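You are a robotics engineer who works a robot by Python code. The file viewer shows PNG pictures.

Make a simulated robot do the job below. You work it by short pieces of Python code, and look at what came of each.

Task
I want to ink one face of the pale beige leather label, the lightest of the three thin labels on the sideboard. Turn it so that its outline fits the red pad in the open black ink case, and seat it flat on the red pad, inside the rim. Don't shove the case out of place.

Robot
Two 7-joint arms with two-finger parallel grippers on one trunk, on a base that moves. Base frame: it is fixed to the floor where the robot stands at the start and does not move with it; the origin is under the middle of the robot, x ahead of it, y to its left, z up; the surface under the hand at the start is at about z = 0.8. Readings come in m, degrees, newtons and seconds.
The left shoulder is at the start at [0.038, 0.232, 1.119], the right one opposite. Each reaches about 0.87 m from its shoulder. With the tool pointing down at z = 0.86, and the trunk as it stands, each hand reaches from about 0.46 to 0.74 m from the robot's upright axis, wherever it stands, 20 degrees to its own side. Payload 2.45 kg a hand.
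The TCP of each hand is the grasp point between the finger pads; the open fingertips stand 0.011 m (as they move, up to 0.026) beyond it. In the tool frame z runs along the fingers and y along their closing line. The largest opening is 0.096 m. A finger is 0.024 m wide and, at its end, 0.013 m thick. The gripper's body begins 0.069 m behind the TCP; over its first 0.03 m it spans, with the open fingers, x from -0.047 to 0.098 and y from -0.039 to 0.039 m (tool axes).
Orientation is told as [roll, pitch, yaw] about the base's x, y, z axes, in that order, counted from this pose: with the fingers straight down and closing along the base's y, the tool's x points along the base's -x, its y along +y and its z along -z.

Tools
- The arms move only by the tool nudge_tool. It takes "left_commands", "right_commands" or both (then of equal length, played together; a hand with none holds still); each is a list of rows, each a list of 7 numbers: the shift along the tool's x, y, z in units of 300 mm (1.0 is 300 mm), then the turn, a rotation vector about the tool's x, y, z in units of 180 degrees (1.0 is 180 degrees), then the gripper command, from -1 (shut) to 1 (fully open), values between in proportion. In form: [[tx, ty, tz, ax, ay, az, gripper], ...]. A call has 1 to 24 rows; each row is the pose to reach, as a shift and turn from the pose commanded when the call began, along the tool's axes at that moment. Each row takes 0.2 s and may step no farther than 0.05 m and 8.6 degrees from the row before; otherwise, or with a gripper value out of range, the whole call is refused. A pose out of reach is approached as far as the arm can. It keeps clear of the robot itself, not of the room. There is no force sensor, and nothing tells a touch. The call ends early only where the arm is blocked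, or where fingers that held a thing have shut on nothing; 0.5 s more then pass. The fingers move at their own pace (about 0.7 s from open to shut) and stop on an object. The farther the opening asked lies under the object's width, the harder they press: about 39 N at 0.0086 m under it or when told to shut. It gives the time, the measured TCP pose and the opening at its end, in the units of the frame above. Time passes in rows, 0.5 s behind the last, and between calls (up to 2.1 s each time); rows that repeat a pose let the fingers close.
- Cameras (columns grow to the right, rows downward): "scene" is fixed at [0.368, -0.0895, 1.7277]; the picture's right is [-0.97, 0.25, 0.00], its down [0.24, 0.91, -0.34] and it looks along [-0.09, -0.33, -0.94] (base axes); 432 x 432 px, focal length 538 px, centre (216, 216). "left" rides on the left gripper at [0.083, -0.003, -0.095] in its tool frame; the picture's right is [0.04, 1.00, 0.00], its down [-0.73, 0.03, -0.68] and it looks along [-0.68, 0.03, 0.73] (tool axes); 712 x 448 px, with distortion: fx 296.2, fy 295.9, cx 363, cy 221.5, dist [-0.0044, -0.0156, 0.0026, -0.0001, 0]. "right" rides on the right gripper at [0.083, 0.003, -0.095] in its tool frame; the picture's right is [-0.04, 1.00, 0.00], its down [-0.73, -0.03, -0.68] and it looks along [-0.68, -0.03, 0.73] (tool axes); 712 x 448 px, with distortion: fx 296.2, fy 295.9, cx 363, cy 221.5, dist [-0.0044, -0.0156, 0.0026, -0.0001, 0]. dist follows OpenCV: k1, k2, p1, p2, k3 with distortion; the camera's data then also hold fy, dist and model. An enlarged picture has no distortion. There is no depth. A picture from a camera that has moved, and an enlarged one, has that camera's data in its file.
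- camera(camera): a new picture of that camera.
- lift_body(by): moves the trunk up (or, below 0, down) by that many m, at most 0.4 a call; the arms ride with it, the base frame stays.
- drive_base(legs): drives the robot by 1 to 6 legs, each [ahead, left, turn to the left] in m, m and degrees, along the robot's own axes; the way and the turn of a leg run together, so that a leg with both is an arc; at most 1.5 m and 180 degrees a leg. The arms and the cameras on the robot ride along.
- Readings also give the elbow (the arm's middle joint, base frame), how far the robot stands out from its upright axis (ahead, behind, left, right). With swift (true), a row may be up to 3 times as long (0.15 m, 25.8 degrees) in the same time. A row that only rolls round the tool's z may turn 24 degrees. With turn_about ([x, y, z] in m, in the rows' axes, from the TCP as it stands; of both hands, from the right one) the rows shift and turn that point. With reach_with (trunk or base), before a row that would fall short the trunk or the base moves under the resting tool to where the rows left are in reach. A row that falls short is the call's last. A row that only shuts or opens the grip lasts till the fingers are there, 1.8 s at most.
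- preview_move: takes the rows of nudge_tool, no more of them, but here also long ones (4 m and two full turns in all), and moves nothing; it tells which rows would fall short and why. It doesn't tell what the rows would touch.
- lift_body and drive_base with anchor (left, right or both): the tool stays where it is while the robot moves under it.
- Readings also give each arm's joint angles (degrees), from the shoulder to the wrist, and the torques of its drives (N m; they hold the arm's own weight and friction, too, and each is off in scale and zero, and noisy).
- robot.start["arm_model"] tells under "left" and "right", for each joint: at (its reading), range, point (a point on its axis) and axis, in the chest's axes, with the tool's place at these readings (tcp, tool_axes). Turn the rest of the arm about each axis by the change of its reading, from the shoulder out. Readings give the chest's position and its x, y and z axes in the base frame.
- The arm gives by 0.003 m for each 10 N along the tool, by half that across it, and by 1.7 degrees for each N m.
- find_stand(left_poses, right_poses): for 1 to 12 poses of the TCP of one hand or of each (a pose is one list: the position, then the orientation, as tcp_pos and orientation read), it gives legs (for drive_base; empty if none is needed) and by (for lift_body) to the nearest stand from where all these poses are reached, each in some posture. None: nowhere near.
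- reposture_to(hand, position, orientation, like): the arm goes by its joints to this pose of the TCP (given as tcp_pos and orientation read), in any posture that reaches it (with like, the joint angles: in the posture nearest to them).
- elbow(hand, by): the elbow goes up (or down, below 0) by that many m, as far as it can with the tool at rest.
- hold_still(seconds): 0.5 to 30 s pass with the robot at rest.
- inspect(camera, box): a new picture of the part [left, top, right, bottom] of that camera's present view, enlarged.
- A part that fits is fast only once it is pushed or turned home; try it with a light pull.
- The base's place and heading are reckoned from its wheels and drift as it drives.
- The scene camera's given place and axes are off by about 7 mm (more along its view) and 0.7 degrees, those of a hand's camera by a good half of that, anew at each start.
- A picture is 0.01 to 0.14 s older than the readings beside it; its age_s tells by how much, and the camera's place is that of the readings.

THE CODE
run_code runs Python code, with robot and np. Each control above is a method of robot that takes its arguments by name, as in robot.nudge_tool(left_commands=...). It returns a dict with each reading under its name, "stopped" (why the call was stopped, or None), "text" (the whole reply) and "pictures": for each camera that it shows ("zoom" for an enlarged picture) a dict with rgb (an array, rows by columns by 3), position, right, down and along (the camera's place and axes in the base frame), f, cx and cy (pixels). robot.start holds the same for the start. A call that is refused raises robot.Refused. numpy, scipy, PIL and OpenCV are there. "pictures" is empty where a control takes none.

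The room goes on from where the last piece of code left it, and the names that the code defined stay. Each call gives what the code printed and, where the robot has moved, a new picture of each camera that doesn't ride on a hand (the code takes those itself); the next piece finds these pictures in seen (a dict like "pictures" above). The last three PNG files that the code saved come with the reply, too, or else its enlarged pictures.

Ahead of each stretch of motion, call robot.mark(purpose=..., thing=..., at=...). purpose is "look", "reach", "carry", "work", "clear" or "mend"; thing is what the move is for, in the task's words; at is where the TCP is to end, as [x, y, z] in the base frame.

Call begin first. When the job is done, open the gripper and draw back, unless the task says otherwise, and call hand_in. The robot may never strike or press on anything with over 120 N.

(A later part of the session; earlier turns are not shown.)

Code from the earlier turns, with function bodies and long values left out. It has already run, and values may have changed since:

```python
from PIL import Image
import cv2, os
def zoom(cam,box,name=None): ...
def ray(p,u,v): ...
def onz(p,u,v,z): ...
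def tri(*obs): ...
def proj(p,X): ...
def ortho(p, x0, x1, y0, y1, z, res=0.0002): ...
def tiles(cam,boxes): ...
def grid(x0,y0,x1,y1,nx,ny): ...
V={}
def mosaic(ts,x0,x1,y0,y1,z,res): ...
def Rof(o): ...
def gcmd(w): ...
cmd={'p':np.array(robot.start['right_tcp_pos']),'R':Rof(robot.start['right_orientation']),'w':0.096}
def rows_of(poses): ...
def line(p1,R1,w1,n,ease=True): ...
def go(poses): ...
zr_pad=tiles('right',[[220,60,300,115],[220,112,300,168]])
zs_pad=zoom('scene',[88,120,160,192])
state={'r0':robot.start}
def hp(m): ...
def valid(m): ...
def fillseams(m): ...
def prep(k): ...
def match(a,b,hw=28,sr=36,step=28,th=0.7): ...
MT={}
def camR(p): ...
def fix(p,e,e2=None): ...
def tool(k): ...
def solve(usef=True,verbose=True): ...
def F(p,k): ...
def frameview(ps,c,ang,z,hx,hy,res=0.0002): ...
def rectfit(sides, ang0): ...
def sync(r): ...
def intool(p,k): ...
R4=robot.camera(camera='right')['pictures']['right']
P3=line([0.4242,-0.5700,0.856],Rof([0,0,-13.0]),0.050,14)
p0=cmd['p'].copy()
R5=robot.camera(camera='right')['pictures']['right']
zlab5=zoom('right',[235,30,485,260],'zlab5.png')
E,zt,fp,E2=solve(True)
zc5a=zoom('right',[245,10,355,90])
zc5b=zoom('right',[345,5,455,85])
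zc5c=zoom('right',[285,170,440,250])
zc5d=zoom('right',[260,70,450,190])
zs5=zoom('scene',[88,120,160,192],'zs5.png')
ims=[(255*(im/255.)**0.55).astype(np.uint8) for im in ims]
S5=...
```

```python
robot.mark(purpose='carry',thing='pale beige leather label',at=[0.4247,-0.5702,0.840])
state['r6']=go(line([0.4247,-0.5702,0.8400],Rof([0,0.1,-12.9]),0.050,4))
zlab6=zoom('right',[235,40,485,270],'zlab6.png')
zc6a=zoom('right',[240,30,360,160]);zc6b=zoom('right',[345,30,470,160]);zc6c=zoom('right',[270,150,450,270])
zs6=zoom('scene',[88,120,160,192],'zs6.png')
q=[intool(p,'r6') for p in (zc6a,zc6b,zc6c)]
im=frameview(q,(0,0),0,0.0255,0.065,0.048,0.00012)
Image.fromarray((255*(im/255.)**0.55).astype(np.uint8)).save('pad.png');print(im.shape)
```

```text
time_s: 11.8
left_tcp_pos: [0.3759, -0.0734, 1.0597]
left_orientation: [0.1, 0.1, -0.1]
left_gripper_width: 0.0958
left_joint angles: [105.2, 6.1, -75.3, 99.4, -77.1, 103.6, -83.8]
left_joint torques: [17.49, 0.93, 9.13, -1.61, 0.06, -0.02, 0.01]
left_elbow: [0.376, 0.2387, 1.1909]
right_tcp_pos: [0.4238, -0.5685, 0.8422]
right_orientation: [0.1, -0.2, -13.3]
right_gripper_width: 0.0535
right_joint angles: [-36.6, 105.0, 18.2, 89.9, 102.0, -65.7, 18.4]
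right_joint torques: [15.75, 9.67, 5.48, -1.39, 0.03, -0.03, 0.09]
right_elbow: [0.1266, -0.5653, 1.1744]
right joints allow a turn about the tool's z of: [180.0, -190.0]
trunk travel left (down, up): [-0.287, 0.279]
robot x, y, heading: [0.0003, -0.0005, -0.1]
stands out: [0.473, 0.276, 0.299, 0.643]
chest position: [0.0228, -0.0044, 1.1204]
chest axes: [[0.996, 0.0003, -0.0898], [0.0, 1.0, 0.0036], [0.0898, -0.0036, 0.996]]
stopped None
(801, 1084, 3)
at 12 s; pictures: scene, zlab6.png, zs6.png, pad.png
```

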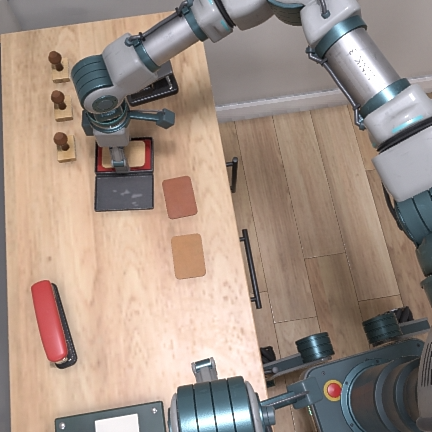

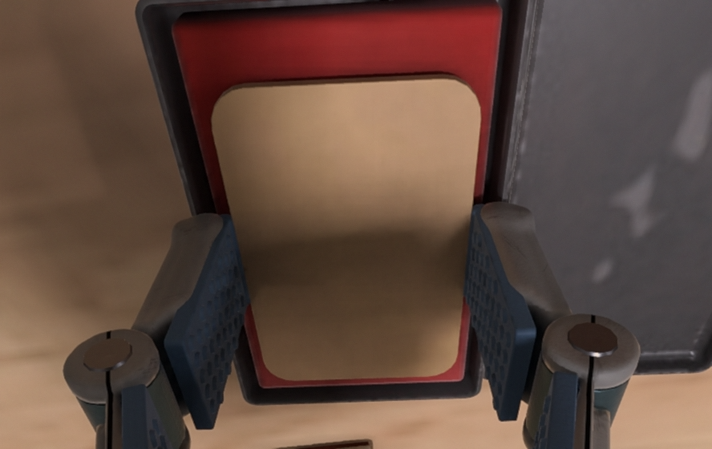

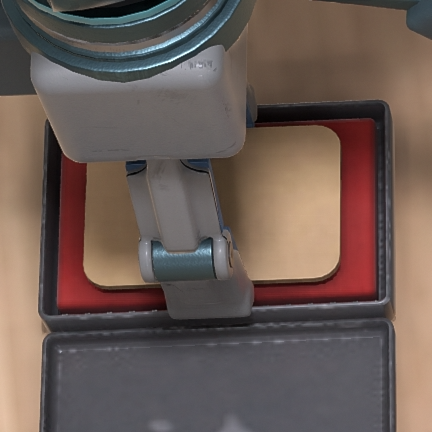

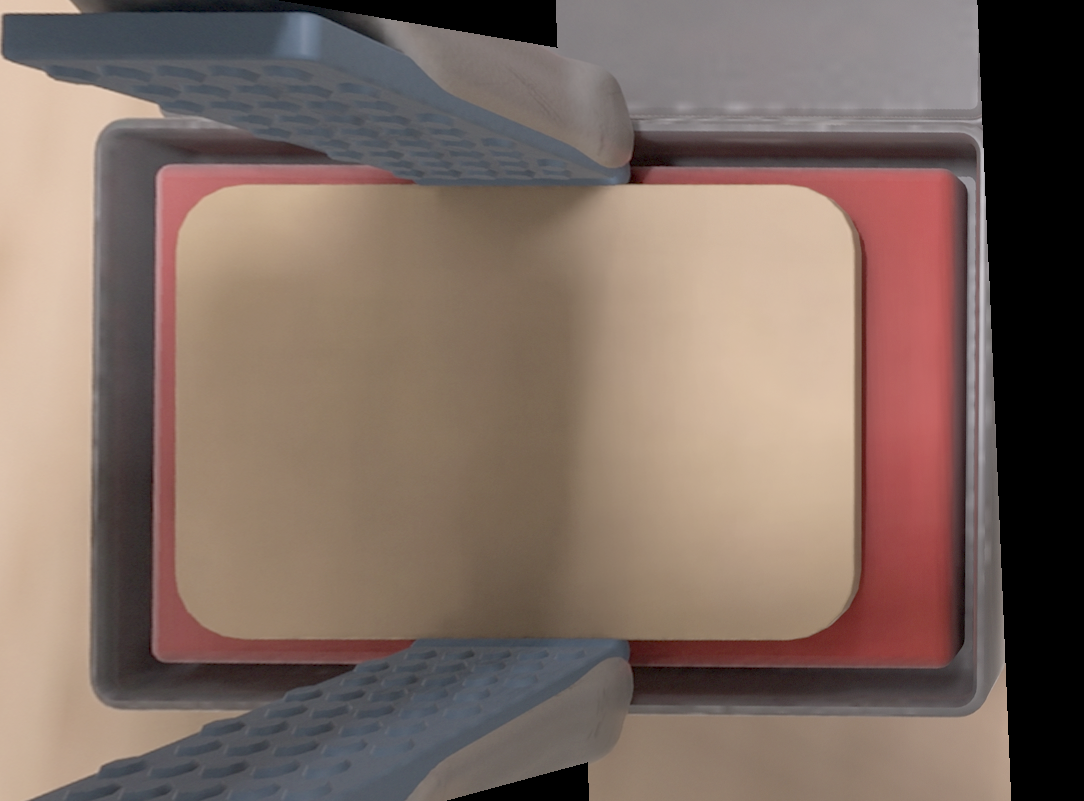

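```python
pr=cmd['p']+cmd['R']@np.array([0,-0.0005,0.0015])
robot.mark(purpose='carry',thing='pale beige leather label',at=[float(v) for v in pr])
state['r7']=go([(cmd['p']+0.8*(pr-cmd['p']),cmd['R'],0.050),(pr,cmd['R'],0.050),(pr,cmd['R'],0.0555),(pr,cmd['R'],0.061)])
zlab7=zoom('right',[235,40,485,270],'zlab7.png')
zc=[zoom('right',b) for b in ([235,25,360,160],[345,25,475,160],[270,150,450,270])]
zs7=zoom('scene',[88,120,160,192],'zs7.png')
im=frameview([intool(p,'r7') for p in zc],(0,0),0,0.030,0.065,0.048,0.00012)
Image.fromarray((255*(im/255.)**0.55).astype(np.uint8)).save('pad.png')
```

```text
time_s: 12.9
left_tcp_pos: [0.3758, -0.0734, 1.0597]
left_orientation: [0.1, 0.1, -0.1]
left_gripper_width: 0.0958
left_joint angles: [105.2, 6.1, -75.3, 99.4, -77.1, 103.6, -83.8]
left_joint torques: [17.48, 1.86, 9.58, -1.68, 0.08, 0.01, -0.06]
left_elbow: [0.376, 0.2387, 1.1909]
right_tcp_pos: [0.4234, -0.5696, 0.8399]
right_orientation: [0.1, 0.1, -13.2]
right_gripper_width: 0.0608
right_joint angles: [-37.0, 105.2, 18.3, 89.5, 102.6, -65.8, 17.9]
right_joint torques: [15.56, 8.74, 5.62, -1.22, 0.13, -0.02, 0.06]
right_elbow: [0.1276, -0.5626, 1.1761]
right joints allow a turn about the tool's z of: [180.0, -190.0]
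trunk travel left (down, up): [-0.287, 0.279]
robot x, y, heading: [0.0003, -0.0005, -0.1]
stands out: [0.473, 0.276, 0.299, 0.644]
chest position: [0.0227, -0.0043, 1.1205]
chest axes: [[0.996, 0.0003, -0.0898], [0.0, 1.0, 0.0036], [0.0898, -0.0036, 0.996]]
stopped None
at 13 s; pictures: scene, zlab7.png, zs7.png, pad.png
```

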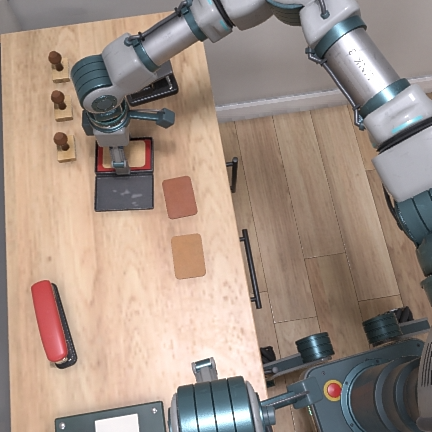

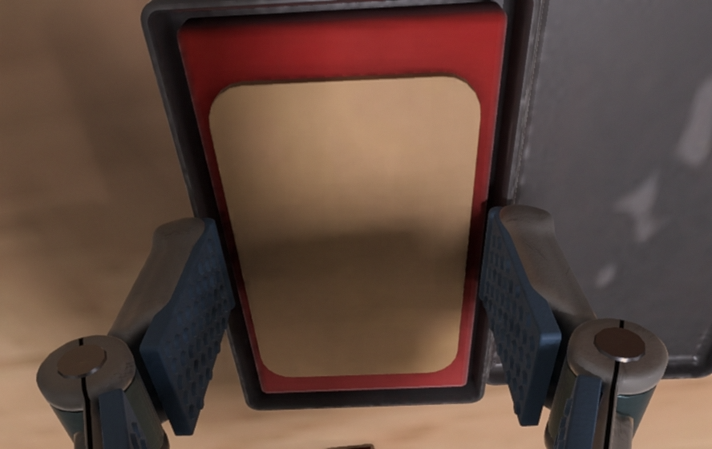

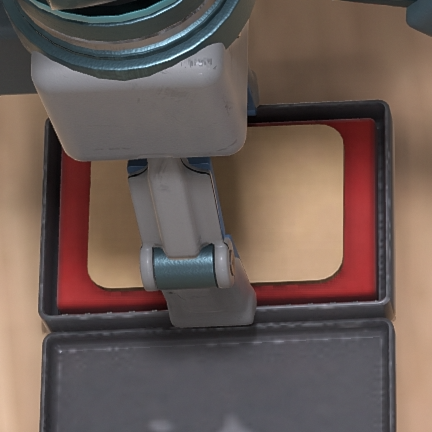

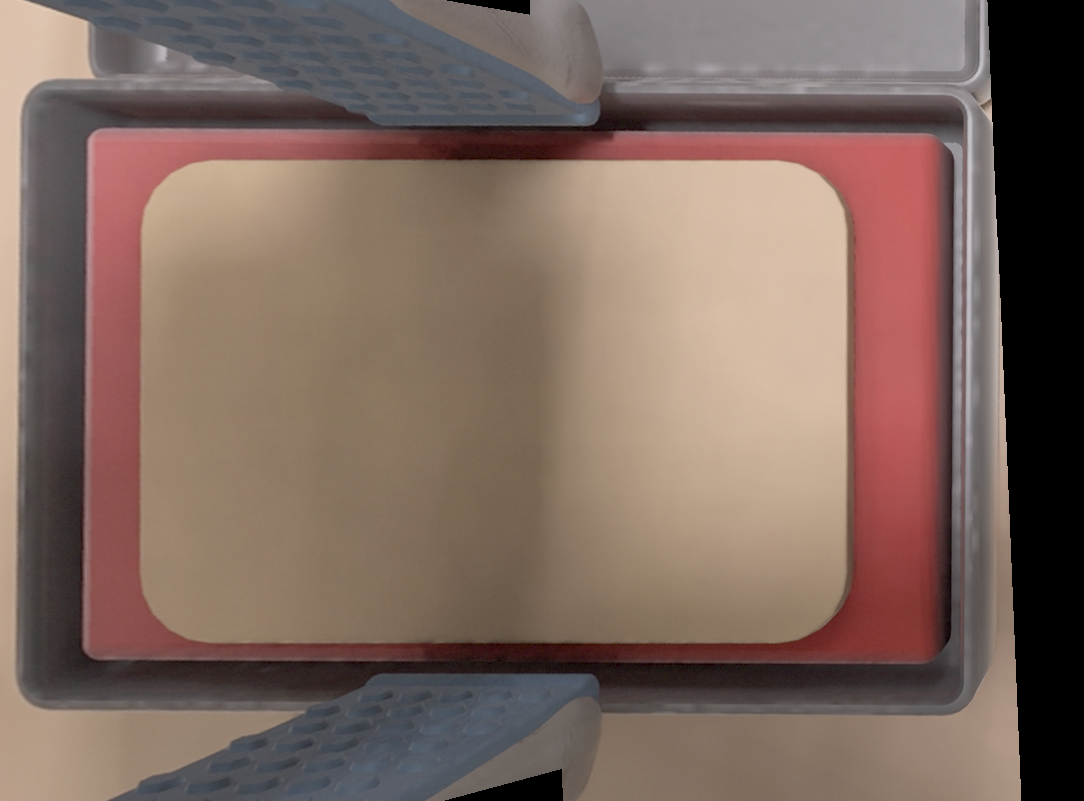

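```python
pe=cmd['p']+[0,0,0.14]
robot.mark(purpose='clear',thing='pale beige leather label',at=[float(v) for v in pe])
state['r8']=go(line(pe,cmd['R'],0.096,6))
zs8=zoom('scene',[88,120,160,192],'zs8.png')
zr8=zoom('right',[295,0,425,115],'zr8.png')
ims=[frameview([F(p,k)],(0.4236,-0.5697),-13,0.812,0.065,0.045,0.00025) for p,k in((zs_pad,'s0'),(zs8,'s0'),(zr8,'r8'))]
Image.fromarray((255*(np.hstack(ims)/255.)**0.7).astype(np.uint8)).save('pad.png')
```

```text
time_s: 14.6
left_tcp_pos: [0.3758, -0.0733, 1.0597]
left_orientation: [0.1, 0.1, -0.1]
left_gripper_width: 0.0958
left_joint angles: [105.3, 6.1, -75.2, 99.3, -77.0, 103.6, -83.8]
left_joint torques: [17.38, 0.63, 9.32, -1.87, 0.04, -0.02, 0.04]
left_elbow: [0.3779, 0.2397, 1.1872]
right_tcp_pos: [0.4245, -0.5707, 0.9822]
right_orientation: [0.1, 0.1, -13.2]
right_gripper_width: 0.0956
right_joint angles: [-17.6, 104.6, 20.8, 89.3, 103.5, -87.7, 17.6]
right_joint torques: [14.45, 11.86, 6.03, -1.45, 0.1, 0.05, 0.08]
right_elbow: [0.1006, -0.5606, 1.1964]
right joints allow a turn about the tool's z of: [180.0, -190.0]
trunk travel left (down, up): [-0.287, 0.279]
robot x, y, heading: [0.0003, -0.0005, -0.1]
stands out: [0.473, 0.276, 0.299, 0.644]
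chest position: [0.0221, -0.0047, 1.1199]
chest axes: [[0.9959, 0.0003, -0.0902], [0.0, 1.0, 0.0035], [0.0902, -0.0035, 0.9959]]
stopped None
at 15 s; pictures: scene, zs8.png, zr8.png, pad.png
```

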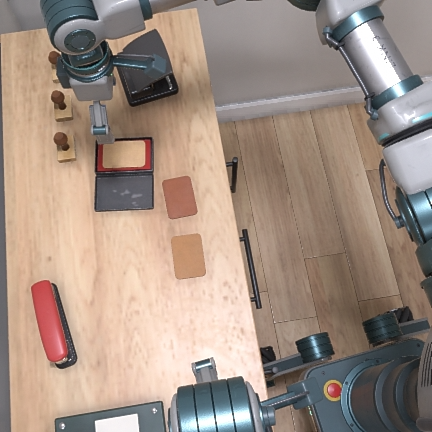

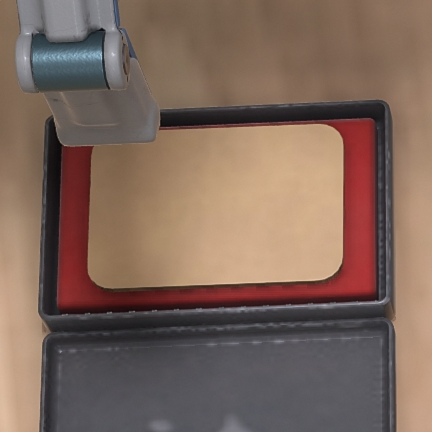

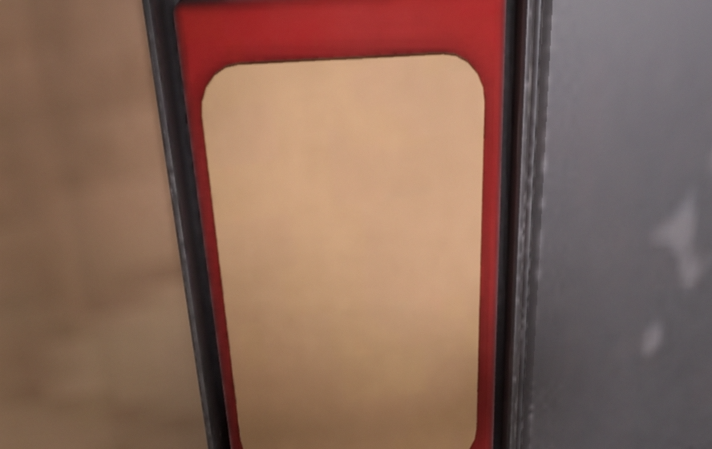

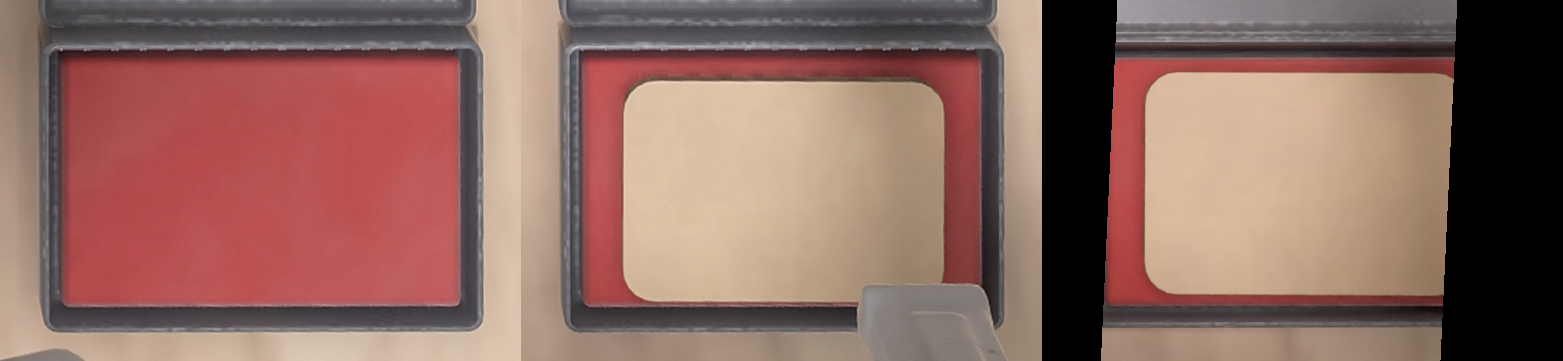

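```python
# case shift between first and last scene enlargement (lid + hinge part)
a=zs_pad['rgb'].astype(np.float32).mean(2)[305:430,20:420];b=zs8['rgb'].astype(np.float32).mean(2)[305:430,20:420]
print('case shift px (0.33 mm each)',cv2.findTransformECC(a,b,np.eye(2,3,dtype=np.float32),cv2.MOTION_EUCLIDEAN)[1])
rows=[]
for z in (0.8135,0.817):
    ims=[frameview(ps,(0.4236,-0.5697),-13,z,0.06,0.04,0.00016) for ps in ([F(zs8,'s0')],[fix(p,E['r'],E2['r5']) for p in zc])]
    rows.append(np.hstack(ims))
    for im in ims:
        im=im.astype(int)
        lm=((im[...,1]>0.55*im[...,0])&(im[...,0]>1.35*im[...,2])&(im[...,0]>35))
        rm=(im[...,0]>1.7*im[...,1])&(im[...,0]>30)
        def span(m,c): 
            i=j=c
            while i>0 and m[i-1]: i-=1
            while j<len(m)-1 and m[j+1]: j+=1
            return i,j
        print(z,'label',span(lm[:,200],250),span(lm[:,490],250),span(lm[150],375),span(lm[350],375),'pad',np.flatnonzero(rm[:,110])[[0,-1]],np.flatnonzero(rm[250])[[0,-1]])
Image.fromarray((255*(np.vstack(rows)/255.)**0.7).astype(np.uint8)).save('pad.png')
```

```text
case shift px (0.33 mm each) [[ 1.      0.003  -2.301 ]
 [-0.003   1.      0.6345]]
0.8135 label (85, 435) (86, 436) (126, 627) (125, 626) pad [ 44 444] [ 63 683]
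0.8135 label (71, 423) (72, 424) (139, 657) (138, 657) pad [ 52 437] [ 69 699]
0.817 label (75, 423) (75, 429) (124, 622) (122, 622) pad [ 33 432] [ 60 678]
0.817 label (76, 417) (76, 418) (132, 635) (131, 635) pad [ 57 432] [ 64 672]
at 15 s; pictures: pad.png
```

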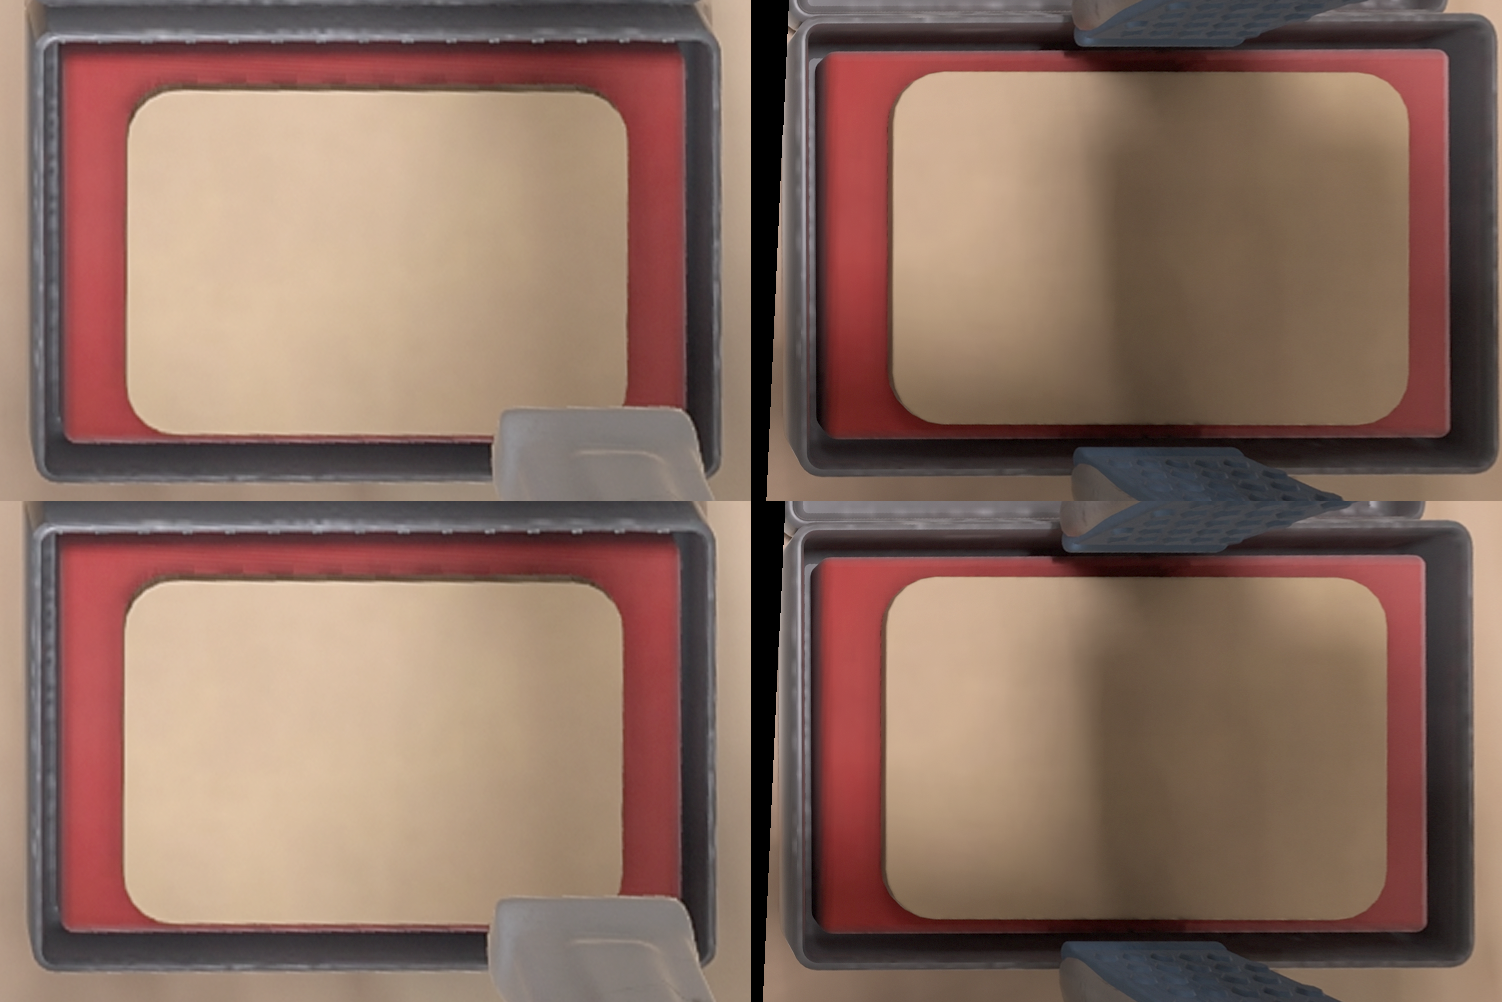

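Request:
hand_in()

```text
Handed in.
```

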